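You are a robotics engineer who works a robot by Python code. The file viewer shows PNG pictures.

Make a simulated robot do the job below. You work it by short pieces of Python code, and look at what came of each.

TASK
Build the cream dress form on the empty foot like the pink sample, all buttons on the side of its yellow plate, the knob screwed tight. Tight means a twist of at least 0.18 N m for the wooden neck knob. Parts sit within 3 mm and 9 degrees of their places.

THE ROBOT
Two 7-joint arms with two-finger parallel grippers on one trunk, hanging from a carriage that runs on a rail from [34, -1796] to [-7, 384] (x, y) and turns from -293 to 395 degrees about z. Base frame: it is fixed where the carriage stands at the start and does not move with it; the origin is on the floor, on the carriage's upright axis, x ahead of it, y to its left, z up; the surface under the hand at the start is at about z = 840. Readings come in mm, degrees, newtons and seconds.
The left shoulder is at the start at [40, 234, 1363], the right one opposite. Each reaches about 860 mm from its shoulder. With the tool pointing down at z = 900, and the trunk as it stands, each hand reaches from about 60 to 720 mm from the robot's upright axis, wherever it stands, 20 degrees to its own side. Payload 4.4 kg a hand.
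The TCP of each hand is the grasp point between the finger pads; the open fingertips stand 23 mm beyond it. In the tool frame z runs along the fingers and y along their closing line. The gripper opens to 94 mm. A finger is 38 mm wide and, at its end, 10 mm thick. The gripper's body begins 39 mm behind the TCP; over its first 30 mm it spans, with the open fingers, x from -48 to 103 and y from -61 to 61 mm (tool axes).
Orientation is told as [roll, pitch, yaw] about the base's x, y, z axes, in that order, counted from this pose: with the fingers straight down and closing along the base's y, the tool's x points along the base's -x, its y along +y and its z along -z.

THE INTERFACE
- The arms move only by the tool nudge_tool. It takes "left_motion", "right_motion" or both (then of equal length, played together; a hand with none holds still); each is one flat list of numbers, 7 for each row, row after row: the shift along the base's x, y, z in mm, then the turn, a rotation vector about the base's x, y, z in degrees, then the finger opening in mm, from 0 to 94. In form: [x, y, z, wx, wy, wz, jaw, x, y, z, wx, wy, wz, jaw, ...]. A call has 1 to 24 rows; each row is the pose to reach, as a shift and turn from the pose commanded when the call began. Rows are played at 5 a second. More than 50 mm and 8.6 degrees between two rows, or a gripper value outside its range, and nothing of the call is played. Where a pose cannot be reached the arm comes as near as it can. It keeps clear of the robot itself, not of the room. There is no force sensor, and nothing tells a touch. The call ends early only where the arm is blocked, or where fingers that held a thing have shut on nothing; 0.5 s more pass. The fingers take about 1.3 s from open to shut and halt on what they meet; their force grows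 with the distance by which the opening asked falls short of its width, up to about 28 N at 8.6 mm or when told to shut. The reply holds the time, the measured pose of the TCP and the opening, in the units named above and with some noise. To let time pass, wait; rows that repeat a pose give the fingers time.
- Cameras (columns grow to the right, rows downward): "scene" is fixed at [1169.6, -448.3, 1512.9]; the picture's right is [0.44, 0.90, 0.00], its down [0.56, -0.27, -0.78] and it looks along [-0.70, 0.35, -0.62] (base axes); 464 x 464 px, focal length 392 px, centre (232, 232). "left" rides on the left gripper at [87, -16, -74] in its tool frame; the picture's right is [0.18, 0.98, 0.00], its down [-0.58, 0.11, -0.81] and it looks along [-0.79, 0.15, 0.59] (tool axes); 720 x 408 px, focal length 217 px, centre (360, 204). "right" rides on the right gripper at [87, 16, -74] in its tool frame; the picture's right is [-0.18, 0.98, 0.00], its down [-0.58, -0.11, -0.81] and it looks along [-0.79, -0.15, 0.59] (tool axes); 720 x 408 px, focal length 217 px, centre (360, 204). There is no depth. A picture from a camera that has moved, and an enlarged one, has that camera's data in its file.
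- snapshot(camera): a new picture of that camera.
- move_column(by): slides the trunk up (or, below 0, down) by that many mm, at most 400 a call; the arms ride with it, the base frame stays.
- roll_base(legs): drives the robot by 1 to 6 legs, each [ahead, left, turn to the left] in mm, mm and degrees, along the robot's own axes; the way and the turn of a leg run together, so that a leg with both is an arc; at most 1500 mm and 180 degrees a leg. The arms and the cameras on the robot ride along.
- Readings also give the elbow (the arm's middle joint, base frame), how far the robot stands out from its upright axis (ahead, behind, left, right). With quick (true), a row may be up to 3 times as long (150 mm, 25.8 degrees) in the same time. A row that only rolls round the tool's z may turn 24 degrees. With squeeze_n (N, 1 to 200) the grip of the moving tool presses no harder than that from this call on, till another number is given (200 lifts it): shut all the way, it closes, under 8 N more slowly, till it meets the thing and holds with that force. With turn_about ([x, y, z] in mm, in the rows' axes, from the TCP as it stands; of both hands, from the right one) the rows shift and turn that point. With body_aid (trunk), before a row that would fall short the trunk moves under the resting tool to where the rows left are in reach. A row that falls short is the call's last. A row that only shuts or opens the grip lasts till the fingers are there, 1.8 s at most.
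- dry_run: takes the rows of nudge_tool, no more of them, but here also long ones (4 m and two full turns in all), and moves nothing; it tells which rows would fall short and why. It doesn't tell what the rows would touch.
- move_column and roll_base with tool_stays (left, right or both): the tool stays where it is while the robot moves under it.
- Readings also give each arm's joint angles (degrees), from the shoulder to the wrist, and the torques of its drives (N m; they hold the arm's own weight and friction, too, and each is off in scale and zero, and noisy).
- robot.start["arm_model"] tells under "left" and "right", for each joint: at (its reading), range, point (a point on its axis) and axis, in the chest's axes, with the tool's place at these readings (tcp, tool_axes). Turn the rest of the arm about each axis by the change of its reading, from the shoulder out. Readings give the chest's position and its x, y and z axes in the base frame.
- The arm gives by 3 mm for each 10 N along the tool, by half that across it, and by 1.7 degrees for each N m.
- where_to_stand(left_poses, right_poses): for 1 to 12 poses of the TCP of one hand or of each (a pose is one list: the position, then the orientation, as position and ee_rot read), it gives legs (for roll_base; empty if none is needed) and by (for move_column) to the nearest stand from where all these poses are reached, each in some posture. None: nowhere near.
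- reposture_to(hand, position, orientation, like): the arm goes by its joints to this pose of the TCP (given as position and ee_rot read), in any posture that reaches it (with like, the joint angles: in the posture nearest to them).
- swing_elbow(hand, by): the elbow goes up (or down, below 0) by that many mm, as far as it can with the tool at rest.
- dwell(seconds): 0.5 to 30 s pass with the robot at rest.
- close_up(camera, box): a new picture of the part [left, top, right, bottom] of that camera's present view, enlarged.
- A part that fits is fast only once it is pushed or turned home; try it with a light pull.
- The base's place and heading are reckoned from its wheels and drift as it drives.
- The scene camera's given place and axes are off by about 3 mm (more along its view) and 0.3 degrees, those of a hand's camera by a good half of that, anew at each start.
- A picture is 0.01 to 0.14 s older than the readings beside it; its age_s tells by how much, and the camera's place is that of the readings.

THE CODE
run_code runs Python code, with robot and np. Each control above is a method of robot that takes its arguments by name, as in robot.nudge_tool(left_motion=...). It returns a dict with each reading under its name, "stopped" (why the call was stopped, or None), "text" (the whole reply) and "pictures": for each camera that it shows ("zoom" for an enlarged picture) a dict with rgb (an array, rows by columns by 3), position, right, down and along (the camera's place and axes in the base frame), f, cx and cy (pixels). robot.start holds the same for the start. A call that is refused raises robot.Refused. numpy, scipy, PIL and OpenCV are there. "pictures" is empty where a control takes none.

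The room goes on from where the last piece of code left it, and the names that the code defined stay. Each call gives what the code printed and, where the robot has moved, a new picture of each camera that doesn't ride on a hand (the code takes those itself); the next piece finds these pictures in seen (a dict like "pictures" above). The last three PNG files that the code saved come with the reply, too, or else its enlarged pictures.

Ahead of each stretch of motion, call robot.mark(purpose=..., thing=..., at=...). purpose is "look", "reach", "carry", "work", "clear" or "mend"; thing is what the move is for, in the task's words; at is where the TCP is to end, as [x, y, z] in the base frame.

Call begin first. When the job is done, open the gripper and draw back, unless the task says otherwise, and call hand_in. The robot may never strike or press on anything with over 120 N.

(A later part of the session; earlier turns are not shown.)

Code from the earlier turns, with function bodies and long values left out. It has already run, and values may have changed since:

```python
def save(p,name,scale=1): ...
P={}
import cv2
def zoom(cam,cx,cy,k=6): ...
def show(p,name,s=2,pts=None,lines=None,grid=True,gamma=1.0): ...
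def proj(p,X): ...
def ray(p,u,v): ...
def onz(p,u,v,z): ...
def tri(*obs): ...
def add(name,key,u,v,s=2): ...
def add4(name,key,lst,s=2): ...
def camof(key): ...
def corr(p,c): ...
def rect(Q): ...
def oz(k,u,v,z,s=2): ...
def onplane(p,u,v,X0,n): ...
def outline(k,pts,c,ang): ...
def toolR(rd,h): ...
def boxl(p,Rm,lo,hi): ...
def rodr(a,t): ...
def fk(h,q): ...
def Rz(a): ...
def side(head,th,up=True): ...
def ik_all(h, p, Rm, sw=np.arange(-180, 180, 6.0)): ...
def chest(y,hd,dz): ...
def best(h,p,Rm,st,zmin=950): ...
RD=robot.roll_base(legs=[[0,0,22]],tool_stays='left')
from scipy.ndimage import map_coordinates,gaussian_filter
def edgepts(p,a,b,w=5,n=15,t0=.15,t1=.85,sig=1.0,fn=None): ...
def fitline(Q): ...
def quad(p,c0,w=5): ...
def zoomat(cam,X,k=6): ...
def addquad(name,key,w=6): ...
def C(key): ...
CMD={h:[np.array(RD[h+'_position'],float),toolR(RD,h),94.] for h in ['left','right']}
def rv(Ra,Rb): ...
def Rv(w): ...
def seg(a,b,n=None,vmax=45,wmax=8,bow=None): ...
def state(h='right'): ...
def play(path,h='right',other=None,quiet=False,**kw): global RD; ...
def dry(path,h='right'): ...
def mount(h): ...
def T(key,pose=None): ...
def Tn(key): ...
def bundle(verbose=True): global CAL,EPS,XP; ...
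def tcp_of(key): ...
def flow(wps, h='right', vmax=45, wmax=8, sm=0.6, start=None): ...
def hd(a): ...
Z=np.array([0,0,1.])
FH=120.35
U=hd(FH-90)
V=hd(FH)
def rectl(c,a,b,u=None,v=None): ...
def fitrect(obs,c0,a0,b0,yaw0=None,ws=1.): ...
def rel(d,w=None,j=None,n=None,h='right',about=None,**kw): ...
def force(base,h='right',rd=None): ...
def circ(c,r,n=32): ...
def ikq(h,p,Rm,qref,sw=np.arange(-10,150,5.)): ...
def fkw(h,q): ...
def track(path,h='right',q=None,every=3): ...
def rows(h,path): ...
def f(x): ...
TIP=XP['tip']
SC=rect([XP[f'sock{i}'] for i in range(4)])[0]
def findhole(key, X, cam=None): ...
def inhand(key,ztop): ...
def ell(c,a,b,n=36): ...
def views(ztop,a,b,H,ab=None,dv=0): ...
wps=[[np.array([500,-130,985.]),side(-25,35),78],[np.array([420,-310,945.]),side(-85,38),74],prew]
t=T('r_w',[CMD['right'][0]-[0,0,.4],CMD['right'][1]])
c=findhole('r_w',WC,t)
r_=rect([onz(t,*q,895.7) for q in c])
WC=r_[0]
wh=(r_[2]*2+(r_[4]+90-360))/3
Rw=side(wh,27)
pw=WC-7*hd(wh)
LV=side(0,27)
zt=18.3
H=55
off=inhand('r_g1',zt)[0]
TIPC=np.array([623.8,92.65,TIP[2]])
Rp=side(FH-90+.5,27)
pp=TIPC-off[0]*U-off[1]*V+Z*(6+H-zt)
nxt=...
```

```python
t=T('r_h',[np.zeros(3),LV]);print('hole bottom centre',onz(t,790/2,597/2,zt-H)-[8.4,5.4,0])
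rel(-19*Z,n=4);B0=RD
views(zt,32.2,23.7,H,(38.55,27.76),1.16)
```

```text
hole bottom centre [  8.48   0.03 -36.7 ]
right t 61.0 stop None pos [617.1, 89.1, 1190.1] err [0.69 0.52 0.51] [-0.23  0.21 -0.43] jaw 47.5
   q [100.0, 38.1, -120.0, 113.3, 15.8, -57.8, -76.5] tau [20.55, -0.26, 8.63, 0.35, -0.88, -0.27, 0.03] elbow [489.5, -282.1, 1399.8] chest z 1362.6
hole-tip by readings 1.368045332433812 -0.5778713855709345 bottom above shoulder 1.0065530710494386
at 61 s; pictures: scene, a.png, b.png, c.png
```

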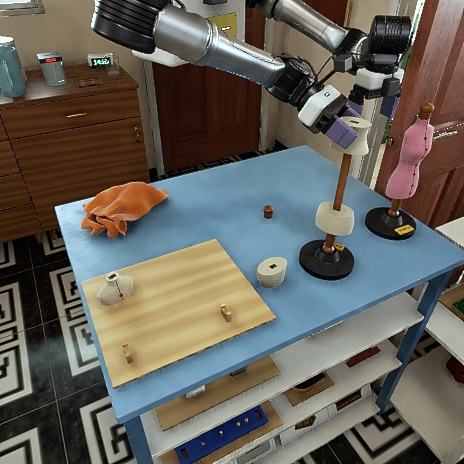

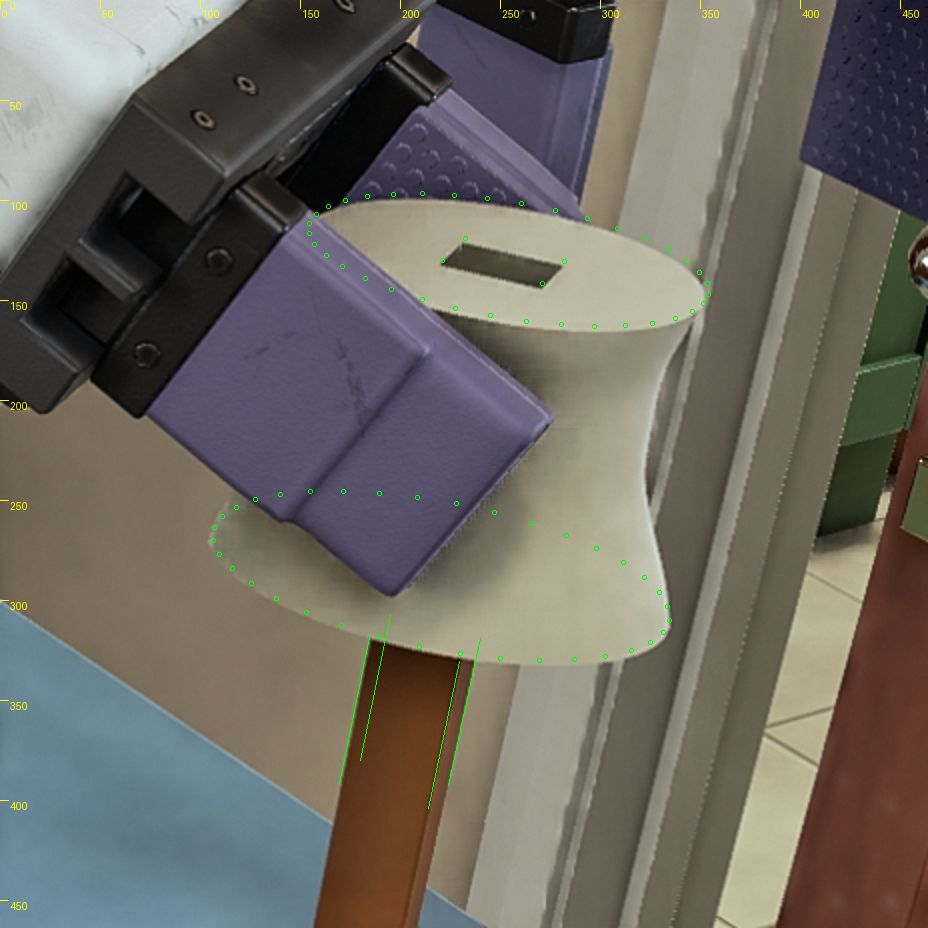

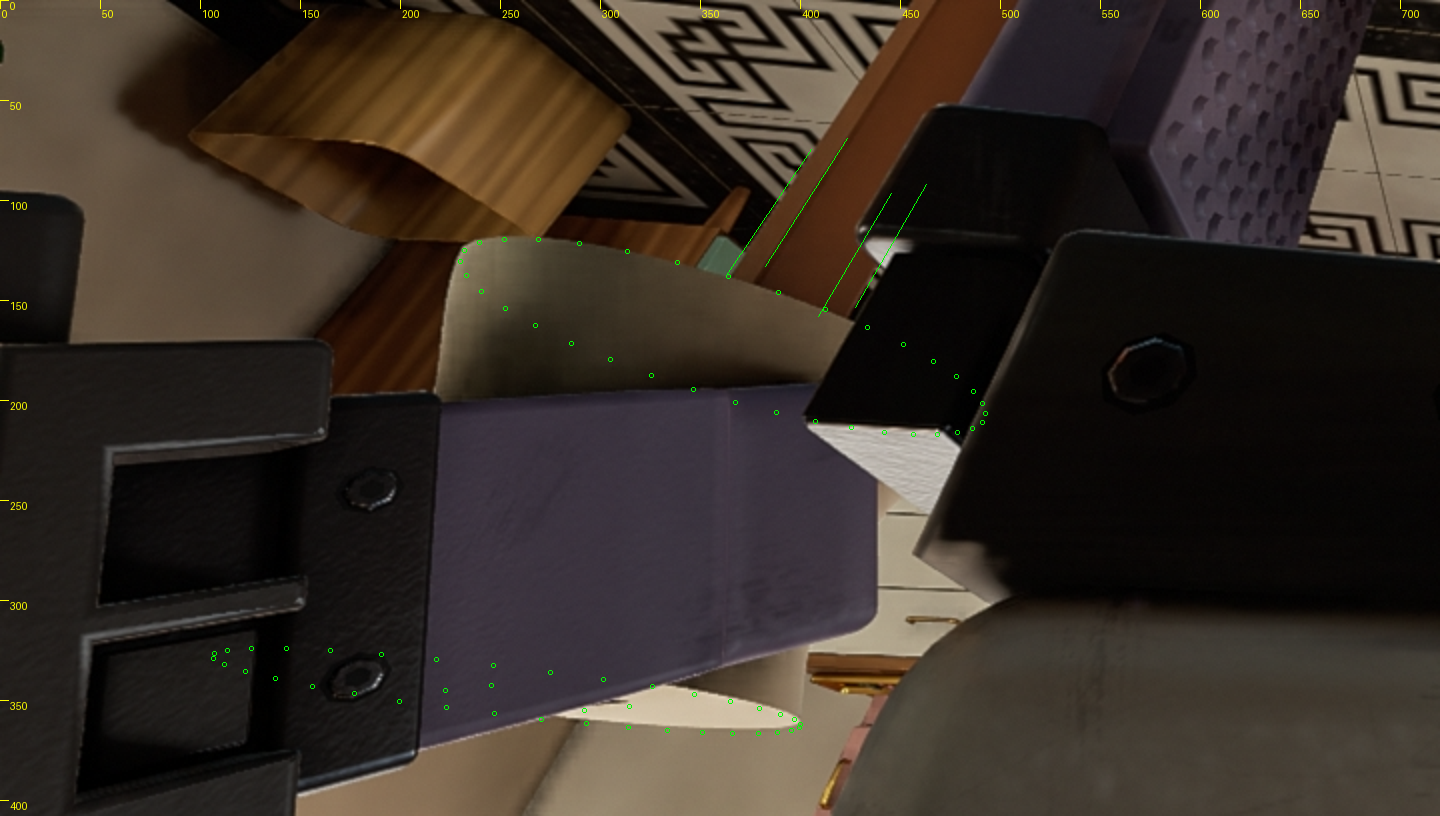

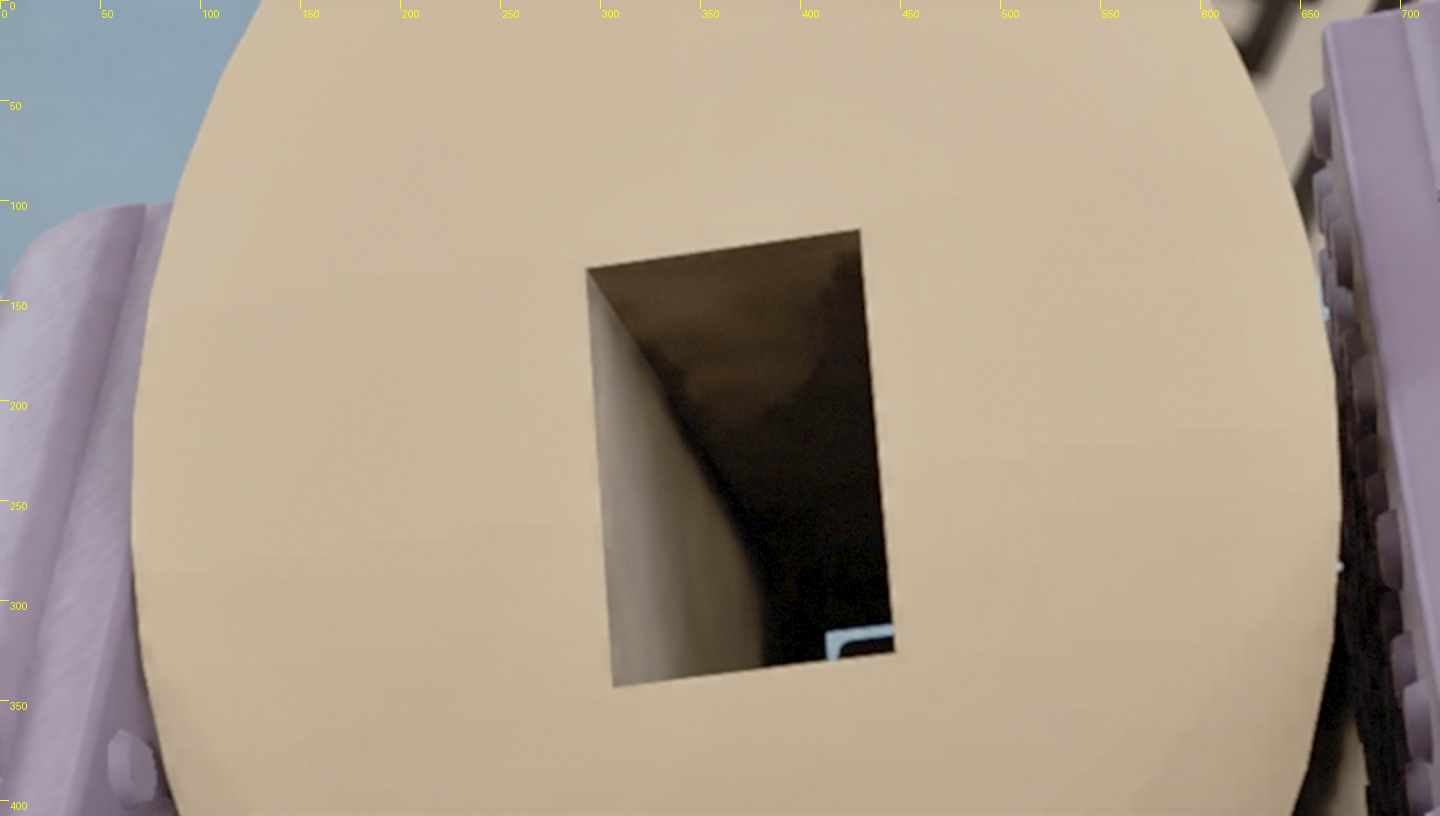

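```python
p1=CMD['right'][0]-.15*V
play([[p1-3*Z,Rp,0],[p1-6*Z,Rp,0],[p1-10*Z,Rp,0]]);F=force(B0);print('F',F)
P['r_h']=zoom('right',355,160,5);print(inhand('r_h',zt));show(C('r_h'),'c.png',2,gamma=.6)
if F[2]>-4 and abs(inhand('r_h',zt)[0][0]-off[0])<1:
    play(flow([[p1+[.3,0,-25],Rp,0,15],[p1+[.9,0,-135],Rp,0,22],[p1+[.9,0,-146],Rp,0,10]]))
    B0=RD;rel(-7.5*Z-.5*U,n=3);F=force(B0);print('F',F)
P['s_h']=zoomat('scene',SC+150*Z,4);show(C('s_h'),'a.png',2,pts=ell(SC+176*Z+1.16*V,32.2,23.7),gamma=.8)
```

```text
right t 62.0 stop None pos [616.4, 86.2, 1177.9] err [-0.09 -2.25 -1.69] [-0.19  0.23 -0.34] jaw 47.5
   q [98.6, 37.9, -120.1, 112.8, 14.2, -57.8, -75.8] tau [21.46, -0.68, 8.76, 0.31, -0.71, -0.28, -0.05] elbow [491.1, -280.6, 1393.0] chest z 1362.6
F [-0.36 -0.38  0.08]
(array([ 8.33, -0.28, 18.3 ]), np.float64(16.87), np.float64(-0.16), np.float64(10.9), np.float64(-90.17))
right t 63.9 stop None pos [614.8, 87.9, 1042.6] err [-2.59 -0.55 -0.99] [-0.19  0.23 -0.34] jaw 47.5
   q [82.1, 33.6, -121.5, 101.4, -3.0, -56.3, -66.6] tau [21.57, 0.5, 8.15, 1.63, -0.65, -0.47, -0.07] elbow [491.8, -254.2, 1300.7] chest z 1363.0
right t 64.8 stop None pos [616.6, 87.3, 1037.1] err [-0.35 -0.9   1.01] [-0.22  0.1  -0.32] jaw 47.5
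   q [81.4, 33.4, -121.4, 100.6, -3.7, -56.1, -66.4] tau [19.16, 0.99, 7.2, 1.5, -0.36, -0.26, -0.01] elbow [491.9, -253.2, 1296.5] chest z 1363.1
F [ 0.41  0.4  -3.31]
at 65 s; pictures: scene, c.png, a.png
```

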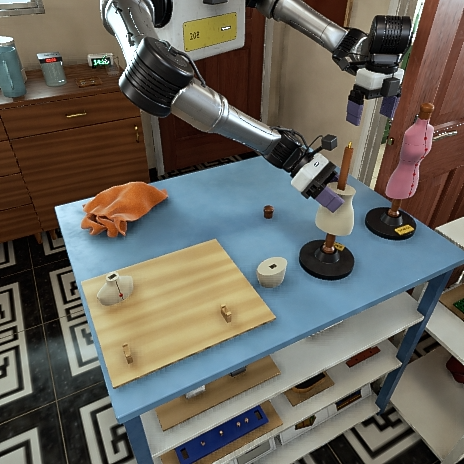

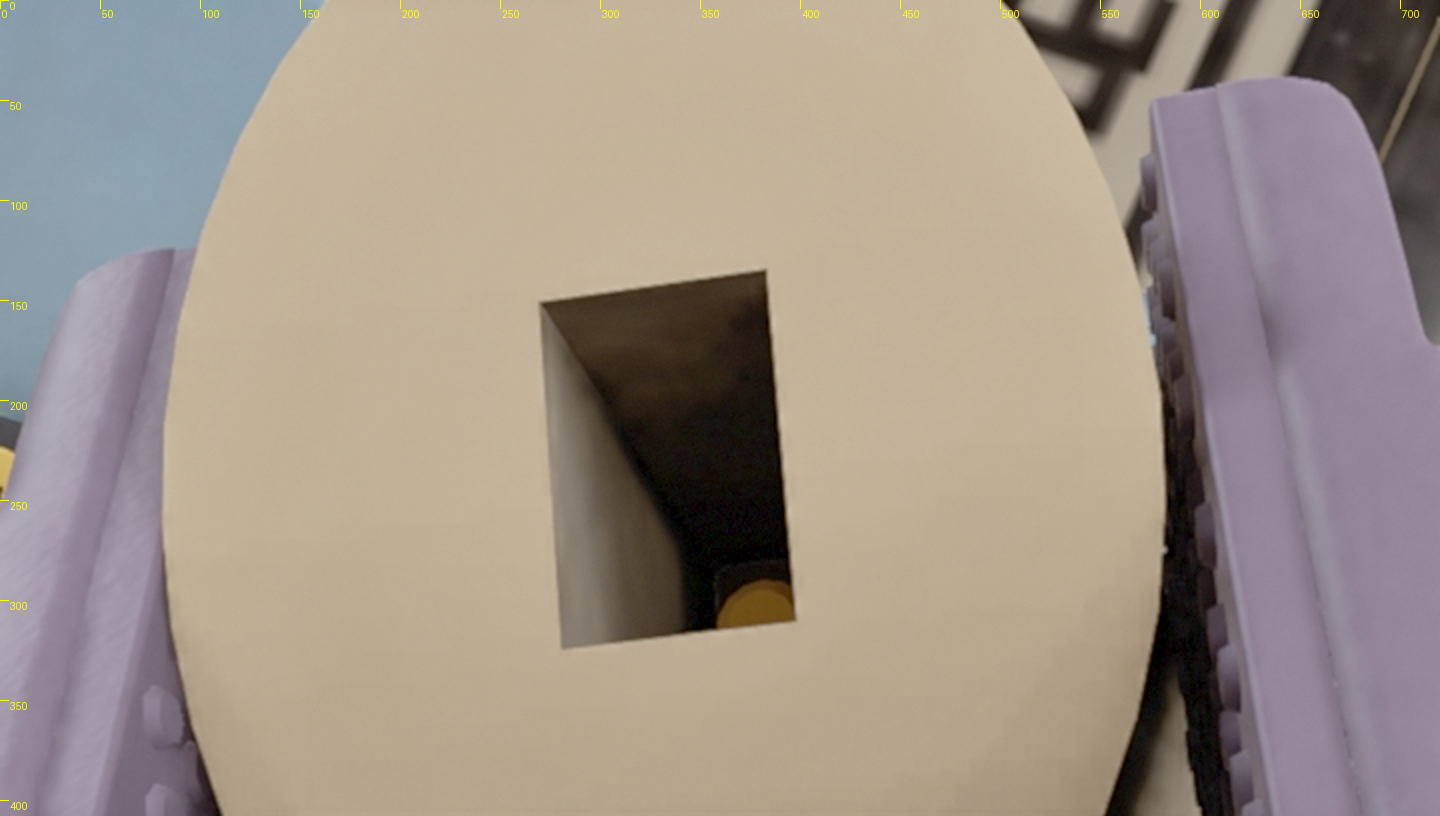

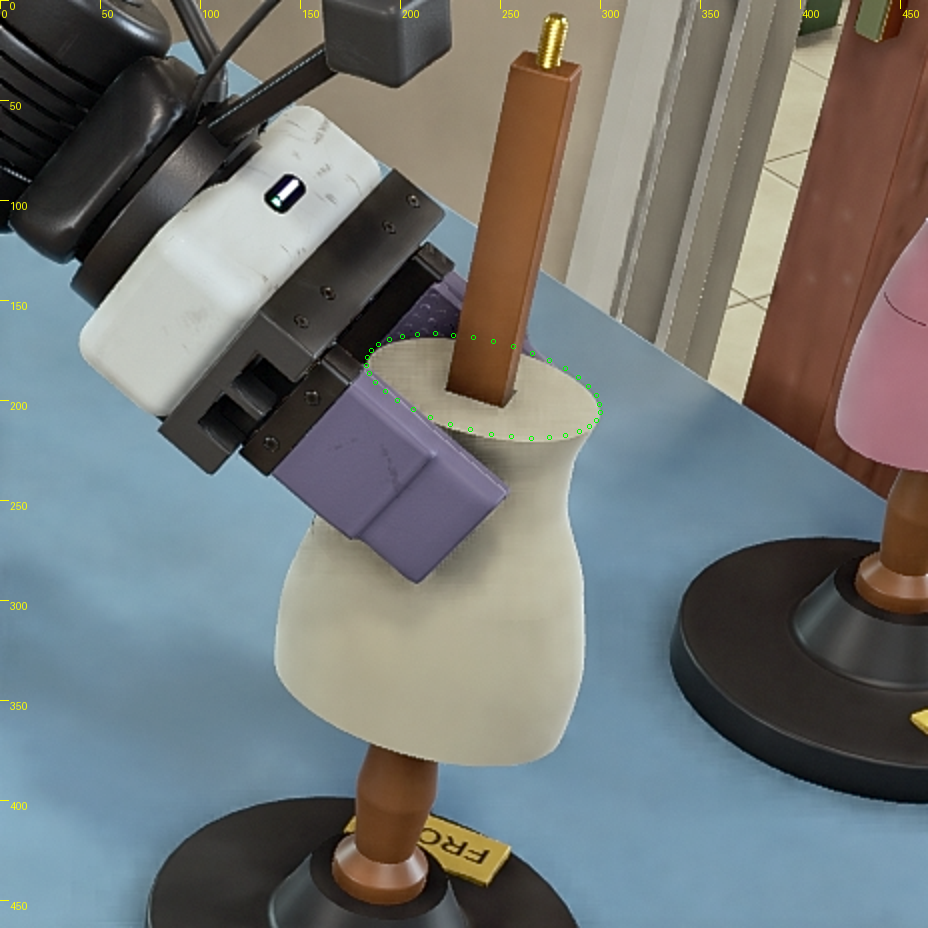

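```python
r_=rect([XP[f'bust{i}'] for i in range(4)]);BC=r_[0];bh=100.3
for q in [(786,224),(793,187),(806,148),(830,137),(860,137)]:
    X=onplane(C('l_bust'),q[0]/2,q[1]/2,BC,hd(bh));print(round((X-BC)@hd(bh+90),1),round(X[2]-841,1))
Rb=side(bh,27);pb=BC-8.5*hd(bh)+3.5*hd(bh+90);pb[2]=875
preb=[pb+38*Z-22*hd(bh),side(bh,30),80]
a=CMD['right'];o=[a[0]+1.5*Z,Rp,72]
wps=[[a[0]-65*U+5*Z,Rp,76,28],[np.array([560,-20,1010.]),side(50,30),80],[np.array([610,-85,935.]),side(92,30),80],preb]
nxt=[[pb,Rb,74],[pb+25*Z-5*hd(bh),Rb,74],[np.array([570,-60,1060.]),side(60,27),74],[pp-80*U-25*V+14*Z,side(35,27),74],[pp,Rp,74],[pp-120*Z,Rp,74]]
track(flow(wps+nxt),every=3);dry(wps+nxt)
P['s5']=zoom('scene',200,260,2);show(C('s5'),'c.png',2,pts=[XP[f'{n}{i}'] for n in ['neck','bust'] for i in range(4)])
```

```text
27.5 43.7
30.9 37.2
34.2 29.2
34.0 23.0
32.2 16.9
0 [ 594.   74. 1038.] [  80.   36. -121.  106.   -6.  -59.  -67.] [ 488. -271. 1293.] 110.0 26
3 [ 561.    7. 1021.] [  80.   48. -126.  113.  -19.  -46.  -67.] [ 466. -348. 1300.] 115.0 21
6 [580. -46. 981.] [ 57.  59. -98. 100. -46.  -4. -67.] [ 407. -420. 1242.] 105.0 44
9 [608. -81. 938.] [ 38.  53. -67.  75. -41.  40. -96.] [ 382. -400. 1174.] 90.0 69
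12 [616. -77. 905.] [  41.   45.  -70.   60.  -34.   53. -109.] [ 397. -358. 1155.] 90.0 58
15 [590. -67. 995.] [ 42.  61. -74.  94. -39.  17. -85.] [ 377. -439. 1214.] 95.0 50
16 [ 581.  -64. 1026.] [ 51.  65. -85. 104. -63.   3. -53.] [ 383. -450. 1249.] 100.0 40
17 [ 573.  -56. 1059.] [  76.   65. -113.  112.  -33.  -13.  -72.] [ 409. -442. 1307.] 110.0 32
18 [ 568.  -41. 1095.] [  85.   64. -120.  119.  -16.  -25.  -81.] [ 419. -435. 1331.] 110.0 25
21 [ 567.   22. 1202.] [ 104.   51. -124.  128.   10.  -54.  -80.] [ 461. -365. 1407.] 110.0 16
24 [ 615.   87. 1174.] [  97.   39. -119.  113.   13.  -58.  -77.] [ 491. -284. 1385.] 110.0 28
26 [ 616.   89. 1089.] [  86.   36. -119.  106.    2.  -57.  -71.] [ 493. -268. 1327.] 110.0 28
every row is in reach
at 65 s; pictures: scene, c.png
```

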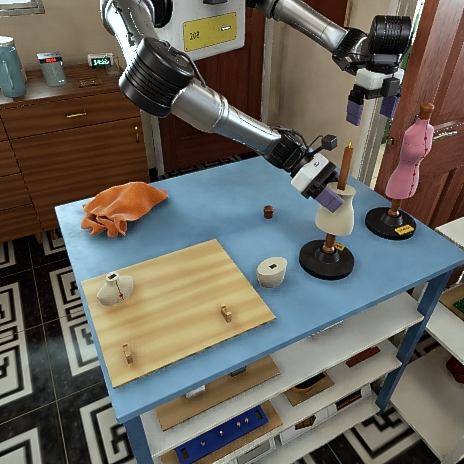

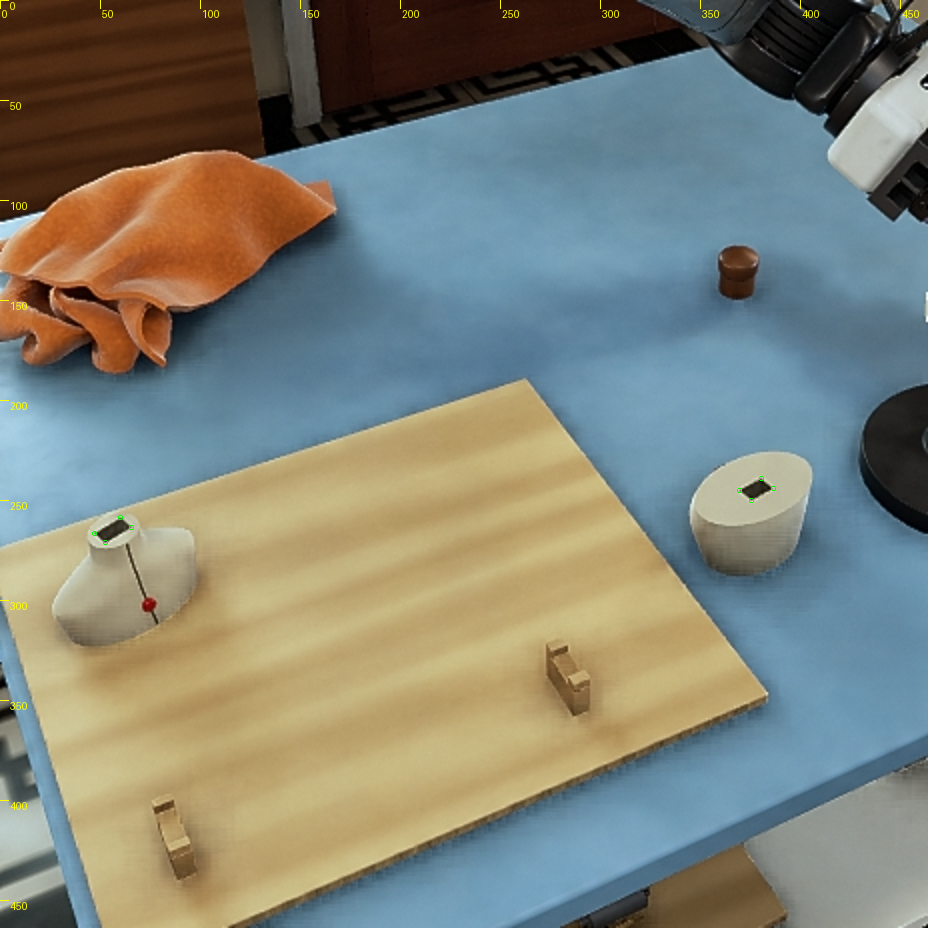

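```python
pb=BC-8.5*hd(bh)+5.2*hd(bh+90);pb[2]=875;preb=[pb+38*Z-22*hd(bh),side(bh,30),80]
robot.mark(purpose='clear',thing='cream waist piece',at=[float(x) for x in a[0]-70*U+5*Z])
play([o]+flow([[a[0]-70*U+5*Z,Rp,76,28]],start=o))
robot.mark(purpose='reach',thing='cream bust piece',at=[float(x) for x in pb])
play(flow(wps[1:3]+[preb]))
P['r_b']=zoomat('right',BC,2.2);show(C('r_b'),'b.png',2,pts=rectl(BC,16.6,10.6,hd(bh),hd(bh+90)))
P['s_b']=zoomat('scene',BC+[10,30,130],2);show(C('s_b'),'c.png',2,pts=rectl(BC,16.6,10.6,hd(bh),hd(bh+90))+[TIP],gamma=.8)
P['l_h']=zoomat('left',SC+170*Z,1.6);show(C('l_h'),'a.png',2,pts=[TIP],gamma=.7)
```

```text
right t 66.0 stop None pos [559.7, 52.5, 1039.6] err [ 3.15 -0.33 -1.49] [-0.17  0.02  0.18] jaw 76.3
   q [80.8, 38.6, -123.7, 113.4, -8.2, -64.5, -65.7] tau [18.46, 0.35, 7.84, 2.35, -0.68, -0.28, 0.01] elbow [483.7, -286.8, 1297.1] chest z 1363.0
right t 68.5 stop None pos [621.1, -95.1, 909.9] err [-0.1  -0.05 -3.1 ] [ 0.23 -0.16  0.15] jaw 79.5
   q [36.2, 44.3, -56.5, 58.4, -48.8, 60.8, -104.2] tau [17.34, 9.84, 6.44, 4.17, 0.64, 0.13, 0.0] elbow [385.2, -359.3, 1142.8] chest z 1363.4
at 68 s; pictures: scene, b.png, c.png, a.png
```

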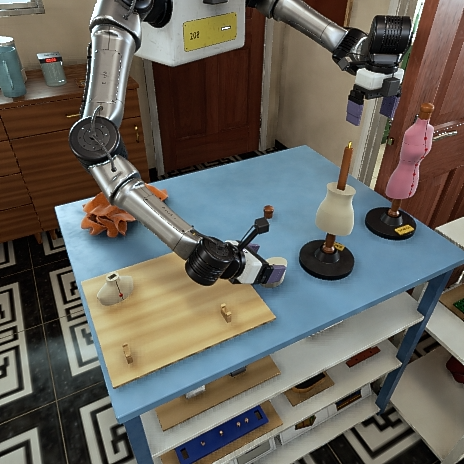

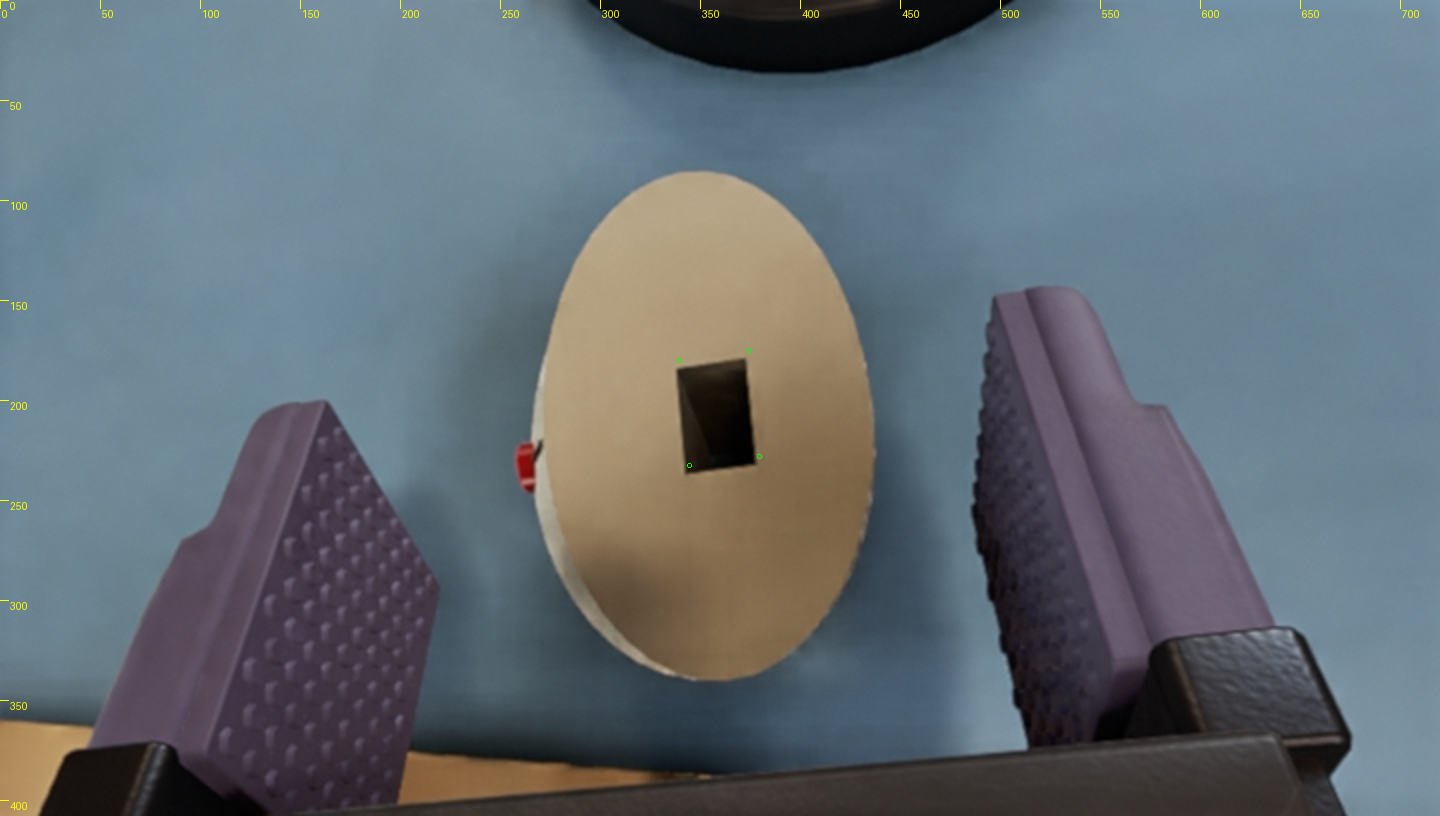

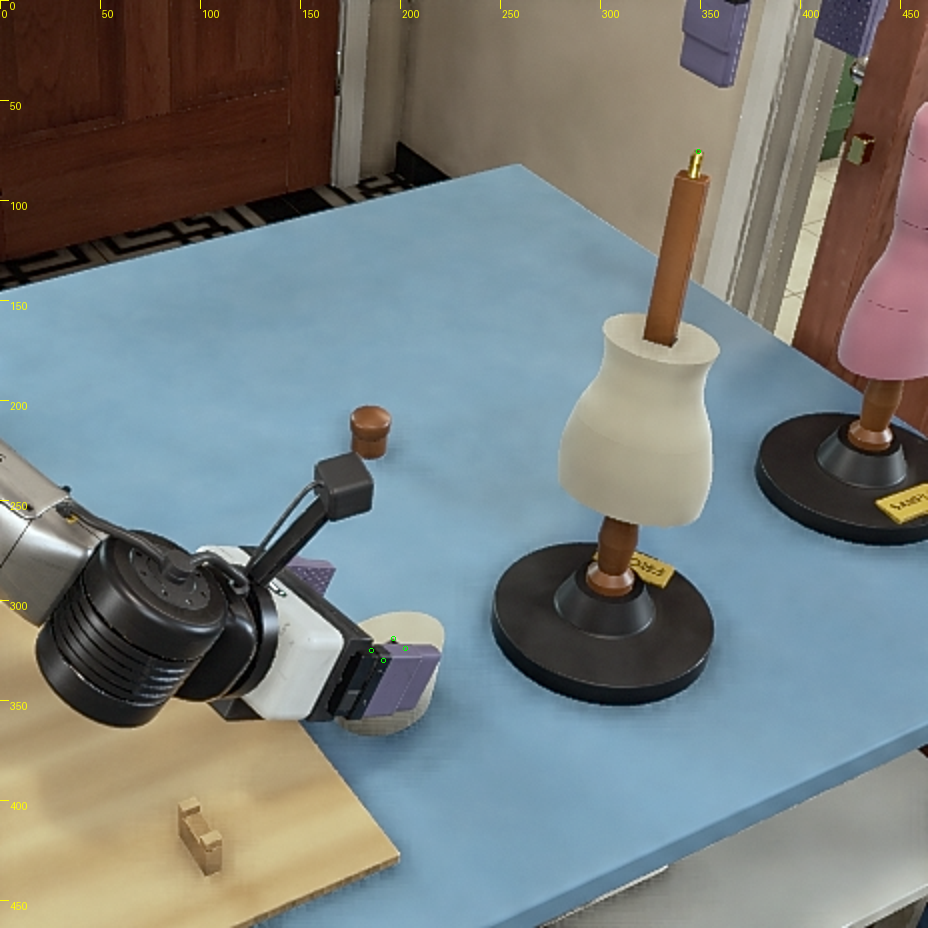

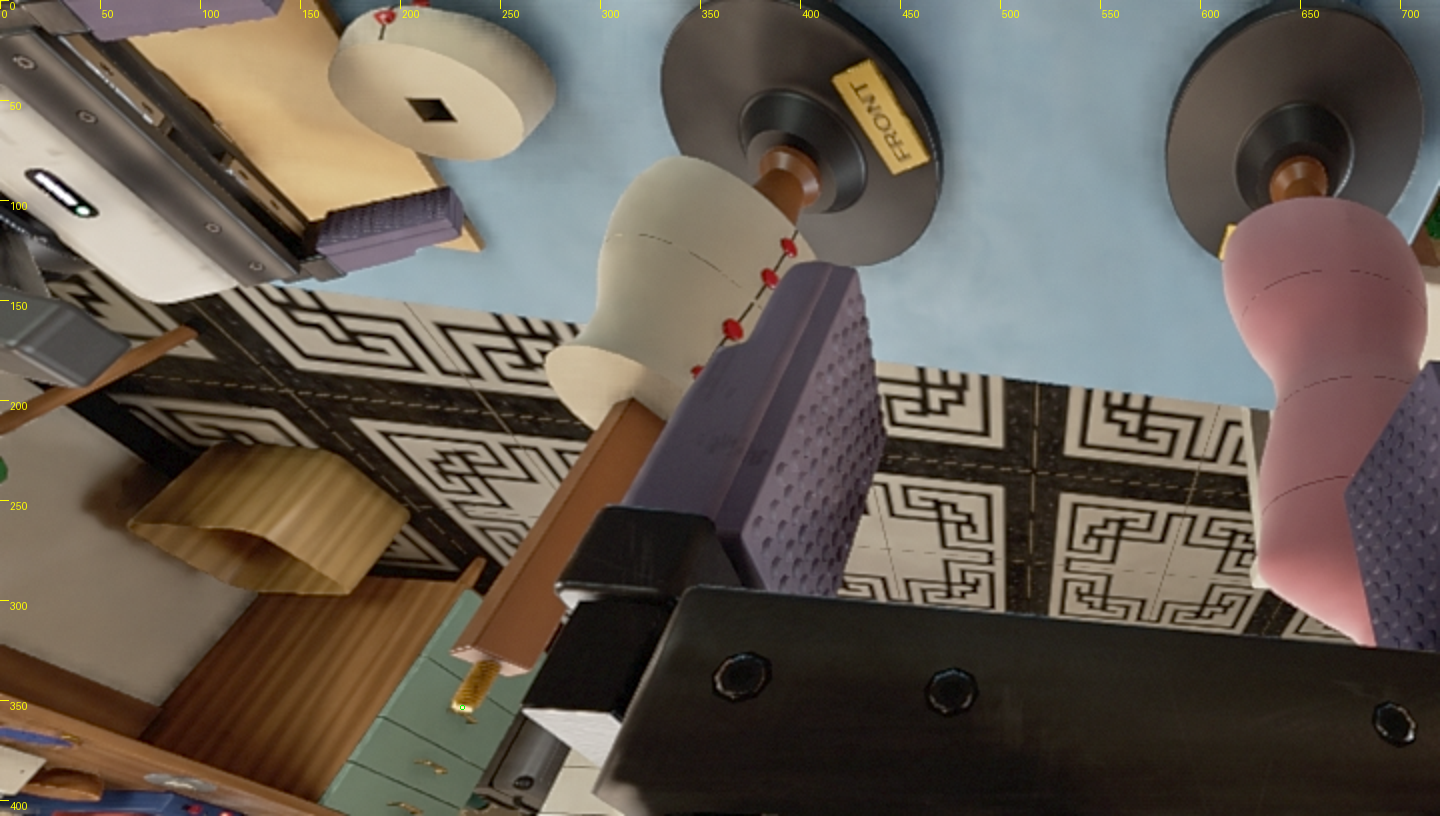

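```python
P['r_b2']=zoomat('right',BC,2.2);print(tcp_of('r_b')[0]-CMD['right'][0],tcp_of('r_b2')[0]-CMD['right'][0])
t=T('r_b',[CMD['right'][0]-[0,0,1.8],CMD['right'][1]]);c=findhole('r_b',BC,t);r_=rect([onz(t,*q,885.7) for q in c]);print(r_)
assert np.linalg.norm(r_[0]-BC)<4
BC2=r_[0];pb=BC2-8.5*hd(bh)+5.2*hd(bh+90);pb[2]=877
play(flow([[pb+14*Z-6*hd(bh),side(bh,28),78,18],[pb,Rb,76,10]]))
P['r_g0']=zoom('right',355,152,2.2)
play([[pb,Rb,0]])
P['r_g1']=zoom('right',355,152,2.2);P['l_g1']=zoomat('left',BC-10*Z,3)
def inhand(key,ztop,y=0):
    t=T(key,[np.zeros(3),LV]);c=findhole(key,[8,y,ztop],t)
    return rect([onz(t,*q,ztop) for q in c])
print(inhand('r_g0',10,-5),inhand('r_g1',10,-5))
for k,n in [('r_g0','a'),('r_g1','b'),('l_g1','c')]: show(C(k),n+'.png',2,pts=rectl(BC,16.6,10.6,hd(bh),hd(bh+90)))
```

```text
[-0.52 -1.18 -2.09] [-0.52 -1.18 -2.09]
Traceback (most recent call last):
  File "code58", line 3, in <module>
    t=T('r_b',[CMD['right'][0]-[0,0,1.8],CMD['right'][1]]);c=findhole('r_b',BC,t);r_=rect([onz(t,*q,885.7) for q in c]);print(r_)
                                                             ~~~~~~~~^^^^^^^^^^^^
  File "code42", line 13, in findhole
    return quad(p,c,3)   # order: near-left, far-left, far-right, near-right
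  File "code16", line 21, in quad
    Ls=[fitline(edgepts(p,c[i],c[(i+1)%4],ww)) for i in range(4)]
        ~~~~~~~^^^^^^^^^^^^^^^^^^^^^^^^^^^^^^^
  File "code16", line 17, in fitline
    vx,vy,x,y=cv2.fitLine(Q.astype(np.float32),cv2.DIST_HUBER,0.4,.01,.01).ravel();return np.array([-vy,vx,vy*x-vx*y],float)
              ~~~~~~~~~~~^^^^^^^^^^^^^^^^^^^^^^^^^^^^^^^^^^^^^^^^^^^^^^^^^
cv2.error: OpenCV(4.12.0) /io/opencv/modules/imgproc/src/linefit.cpp:618: error: (-215:Assertion failed) npoints2 >= 0 || npoints3 >= 0 in function 'fitLine'
at 68 s; pictures: 258_zoom.png
```

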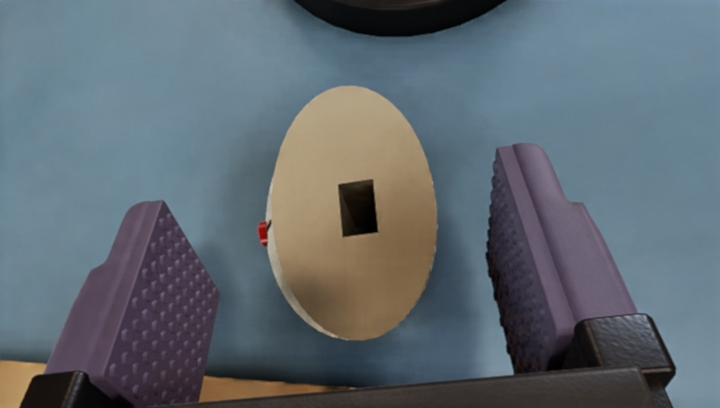

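```python
c=quad(P['r_b'],np.array([(685,474),(676,368),(746,358),(757,464)])/2,3);r_=rect([onz(t,*q,885.7) for q in c]);print(r_)
def findhole(key,X,cam=None):
    p=P[key];u,v=proj(cam or C(key),X);gr=gaussian_filter(p['rgb'].astype(float).mean(2),1)
    y0,x0=int(v),int(u);r=int(p['f']*14/100);win=gr[max(0,y0-r):y0+r,max(0,x0-r):x0+r]
    for k in (.8,.7,.6,.5,.4):
        n,lab=cv2.connectedComponents((gr<np.percentile(win,75)*k).astype(np.uint8));m=(lab==lab[y0,x0]).astype(np.uint8)
        if m.sum()<200*(p['f']/90)**2: break
    cn=max(cv2.findContours(m,cv2.RETR_EXTERNAL,cv2.CHAIN_APPROX_NONE)[0],key=len)
    for e in np.linspace(.02,.1,9):
        ap=cv2.approxPolyDP(cv2.convexHull(cn),e*cv2.arcLength(cn,True),True)
        if len(ap)==4: break
    c=ap[:,0,:]+.5;d=c-c.mean(0);c=c[np.argsort((np.arctan2(d[:,1],d[:,0])-np.pi/2)%(2*np.pi))]
    return quad(p,c,3)
def inhand(key,ztop,y=0):
    t=T(key,[np.zeros(3),LV]);c=findhole(key,[8,y,ztop],t)
    return rect([onz(t,*q,ztop) for q in c])
assert np.linalg.norm(r_[0]-BC)<4
BC2=r_[0];pb=BC2-8.5*hd(bh)+5.2*hd(bh+90);pb[2]=877
play(flow([[pb+14*Z-6*hd(bh),side(bh,28),78,18],[pb,Rb,76,10]]))
P['r_g0']=zoom('right',355,152,2.2)
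play([[pb,Rb,0]])
P['r_g1']=zoom('right',355,152,2.2);P['l_g1']=zoomat('left',BC-10*Z,3)
for k,n in [('r_g0','a'),('r_g1','b'),('l_g1','c')]: show(C(k),n+'.png',2,pts=rectl(BC,16.6,10.6,hd(bh),hd(bh+90)))
print(inhand('r_g0',10,-5),inhand('r_g1',10,-5))
```

```text
(array([620.95, -64.29, 885.7 ]), np.float64(16.5), np.float64(100.15), np.float64(10.59), np.float64(10.1))
right t 69.8 stop None pos [618.5, -72.9, 876.3] err [ 1.15  0.68 -0.7 ] [-0.09 -0.06 -0.19] jaw 76.5
   q [35.9, 37.3, -55.3, 48.5, -47.5, 63.1, -110.3] tau [17.36, 8.58, 5.39, 4.17, 0.64, 0.25, 0.02] elbow [385.9, -319.3, 1121.0] chest z 1363.4
right t 71.1 stop None pos [618.3, -72.8, 876.1] err [ 0.95  0.78 -0.9 ] [-0.1  -0.02 -0.2 ] jaw 56.3
   q [35.8, 37.3, -55.3, 48.5, -47.5, 63.1, -110.2] tau [17.42, 8.06, 5.61, 3.9, 0.69, 0.31, -0.04] elbow [385.9, -319.3, 1121.0] chest z 1363.4
(array([ 7.91, -3.97, 10.  ]), np.float64(16.65), np.float64(-0.13), np.float64(10.69), np.float64(-89.95)) (array([ 7.97, -4.84, 10.  ]), np.float64(16.68), np.float64(0.01), np.float64(10.72), np.float64(-89.93))
at 71 s; pictures: scene, a.png, b.png, c.png
```

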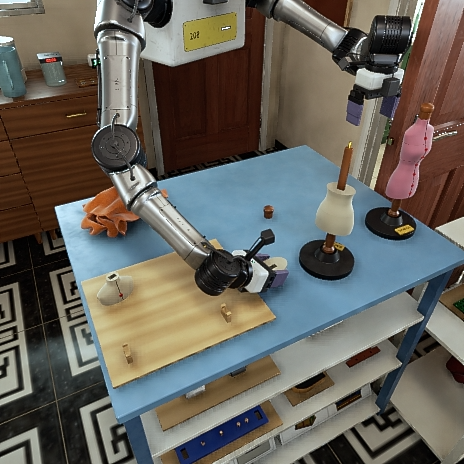

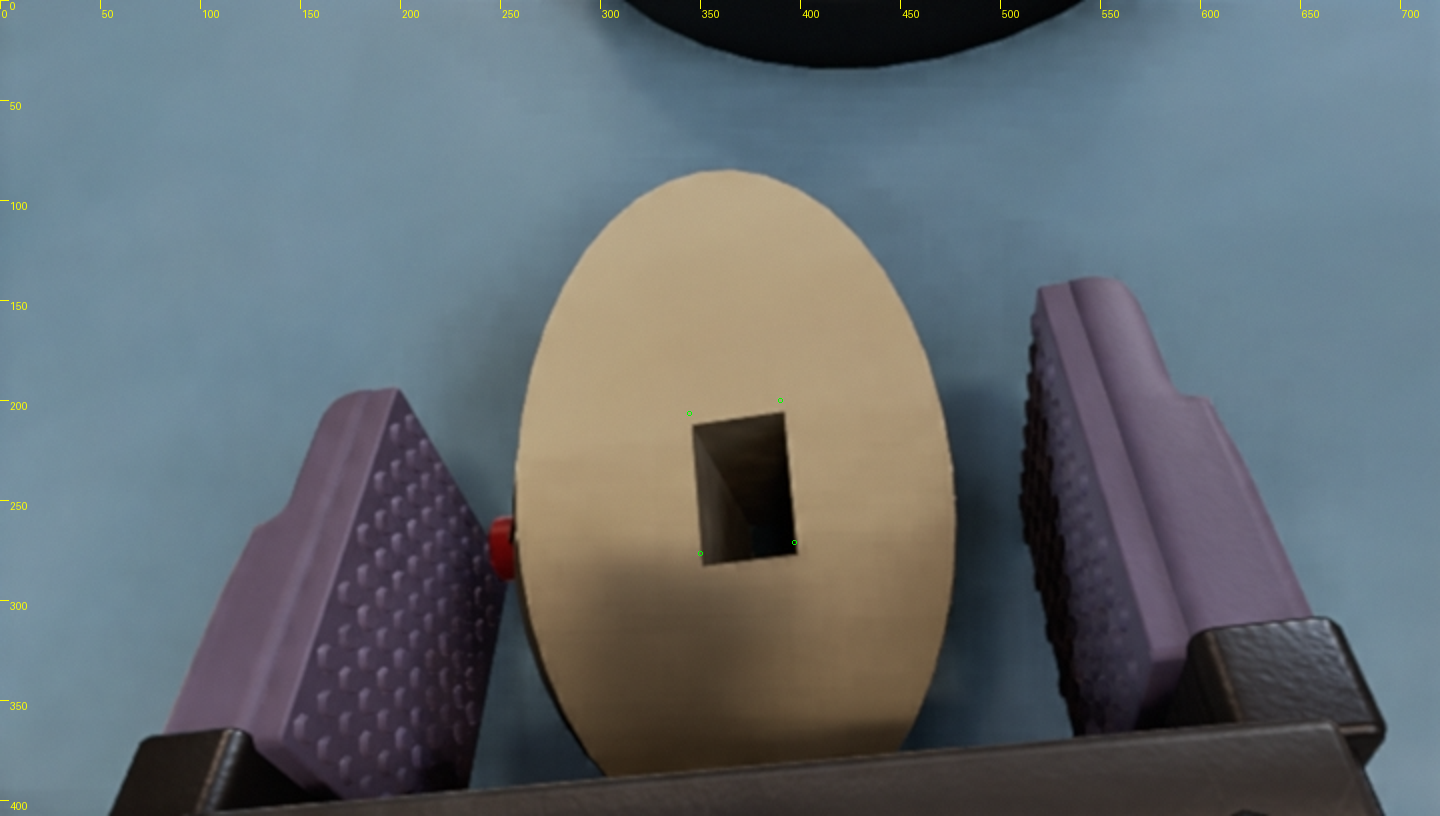

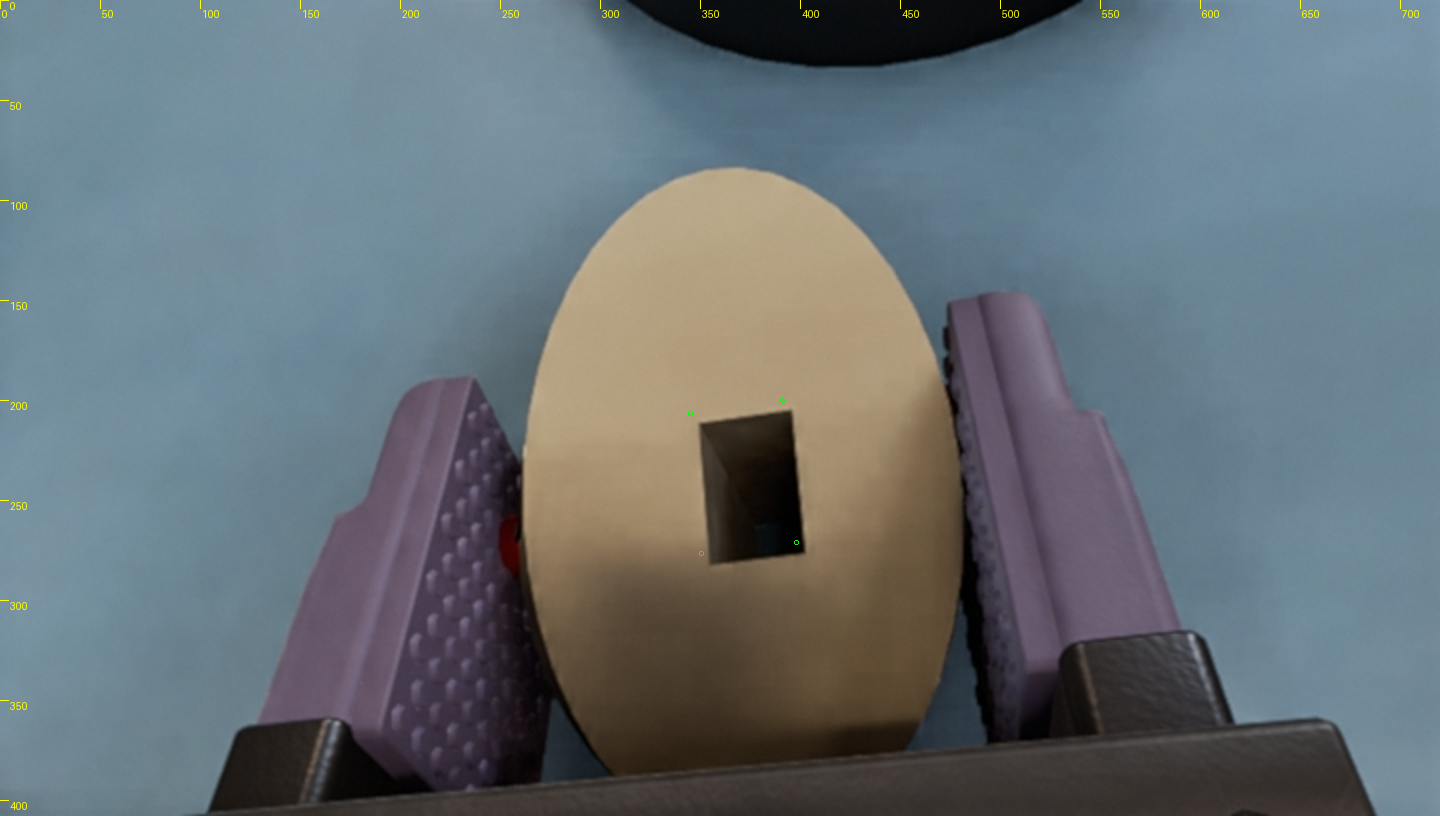

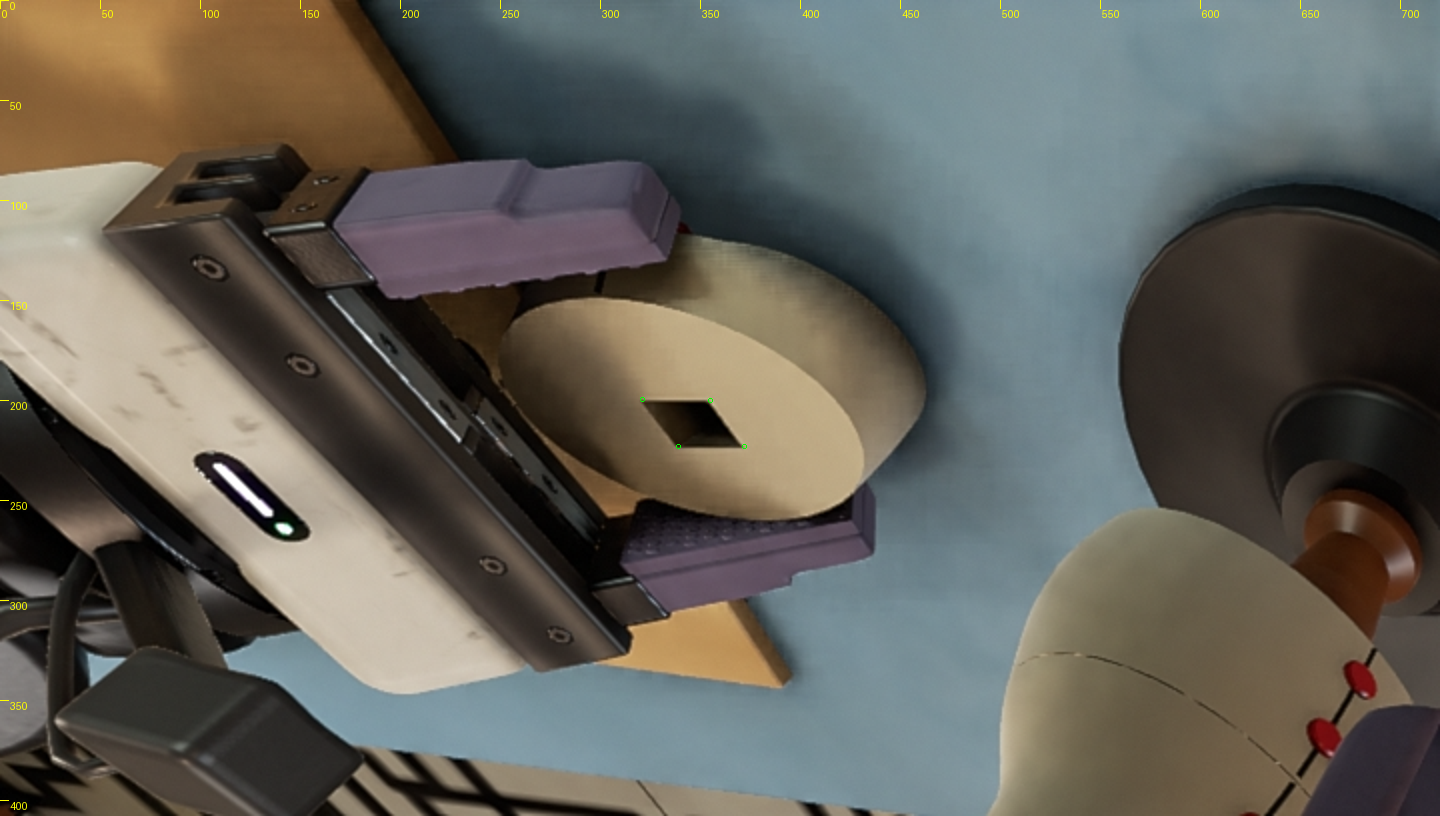

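```python
zt=9.6;H=45;off=inhand('r_g1',zt,-5)[0];print(off)
Rp=side(FH-90+.35,27);pp=TIPC-off[0]*U-off[1]*V+Z*(6+H-zt)
robot.mark(purpose='carry',thing='cream bust piece',at=[float(pp[0]),float(pp[1]),1092.])
nxt=[[pb+25*Z-3*hd(bh),Rb,0,14],[np.array([570,-60,1060.]),side(60,27),0],[pp-85*U-25*V+14*Z,side(35,27),0],[pp+10*Z-8*U,Rp,0,30],[pp,Rp,0,8]]
path=flow(nxt);dry(path);play(path)
P['r_g2']=zoom('right',355,152,2.2);print(inhand('r_g2',zt,-5))
views(zt,39.8,25.07,H,(32.2,23.7),2.2)
```

```text
[ 8.11 -4.78  9.6 ]
every row is in reach
right t 75.4 stop None pos [613.5, 93.1, 1208.0] err [-0.89  0.42  0.71] [-0.21 -0.01  0.14] jaw 56.3
   q [100.1, 38.7, -117.2, 114.1, 17.9, -58.6, -79.6] tau [20.81, -0.67, 8.94, 0.46, -0.93, -0.21, 0.0] elbow [490.6, -283.5, 1402.9] chest z 1365.8
(array([ 9.41, -4.8 ,  9.6 ]), np.float64(14.51), np.float64(-0.13), np.float64(11.44), np.float64(-70.07))
hole-tip by readings -0.0450162064791018 0.13169388159568418 bottom above shoulder 20.206553071049484
at 75 s; pictures: scene, a.png, b.png, c.png
```

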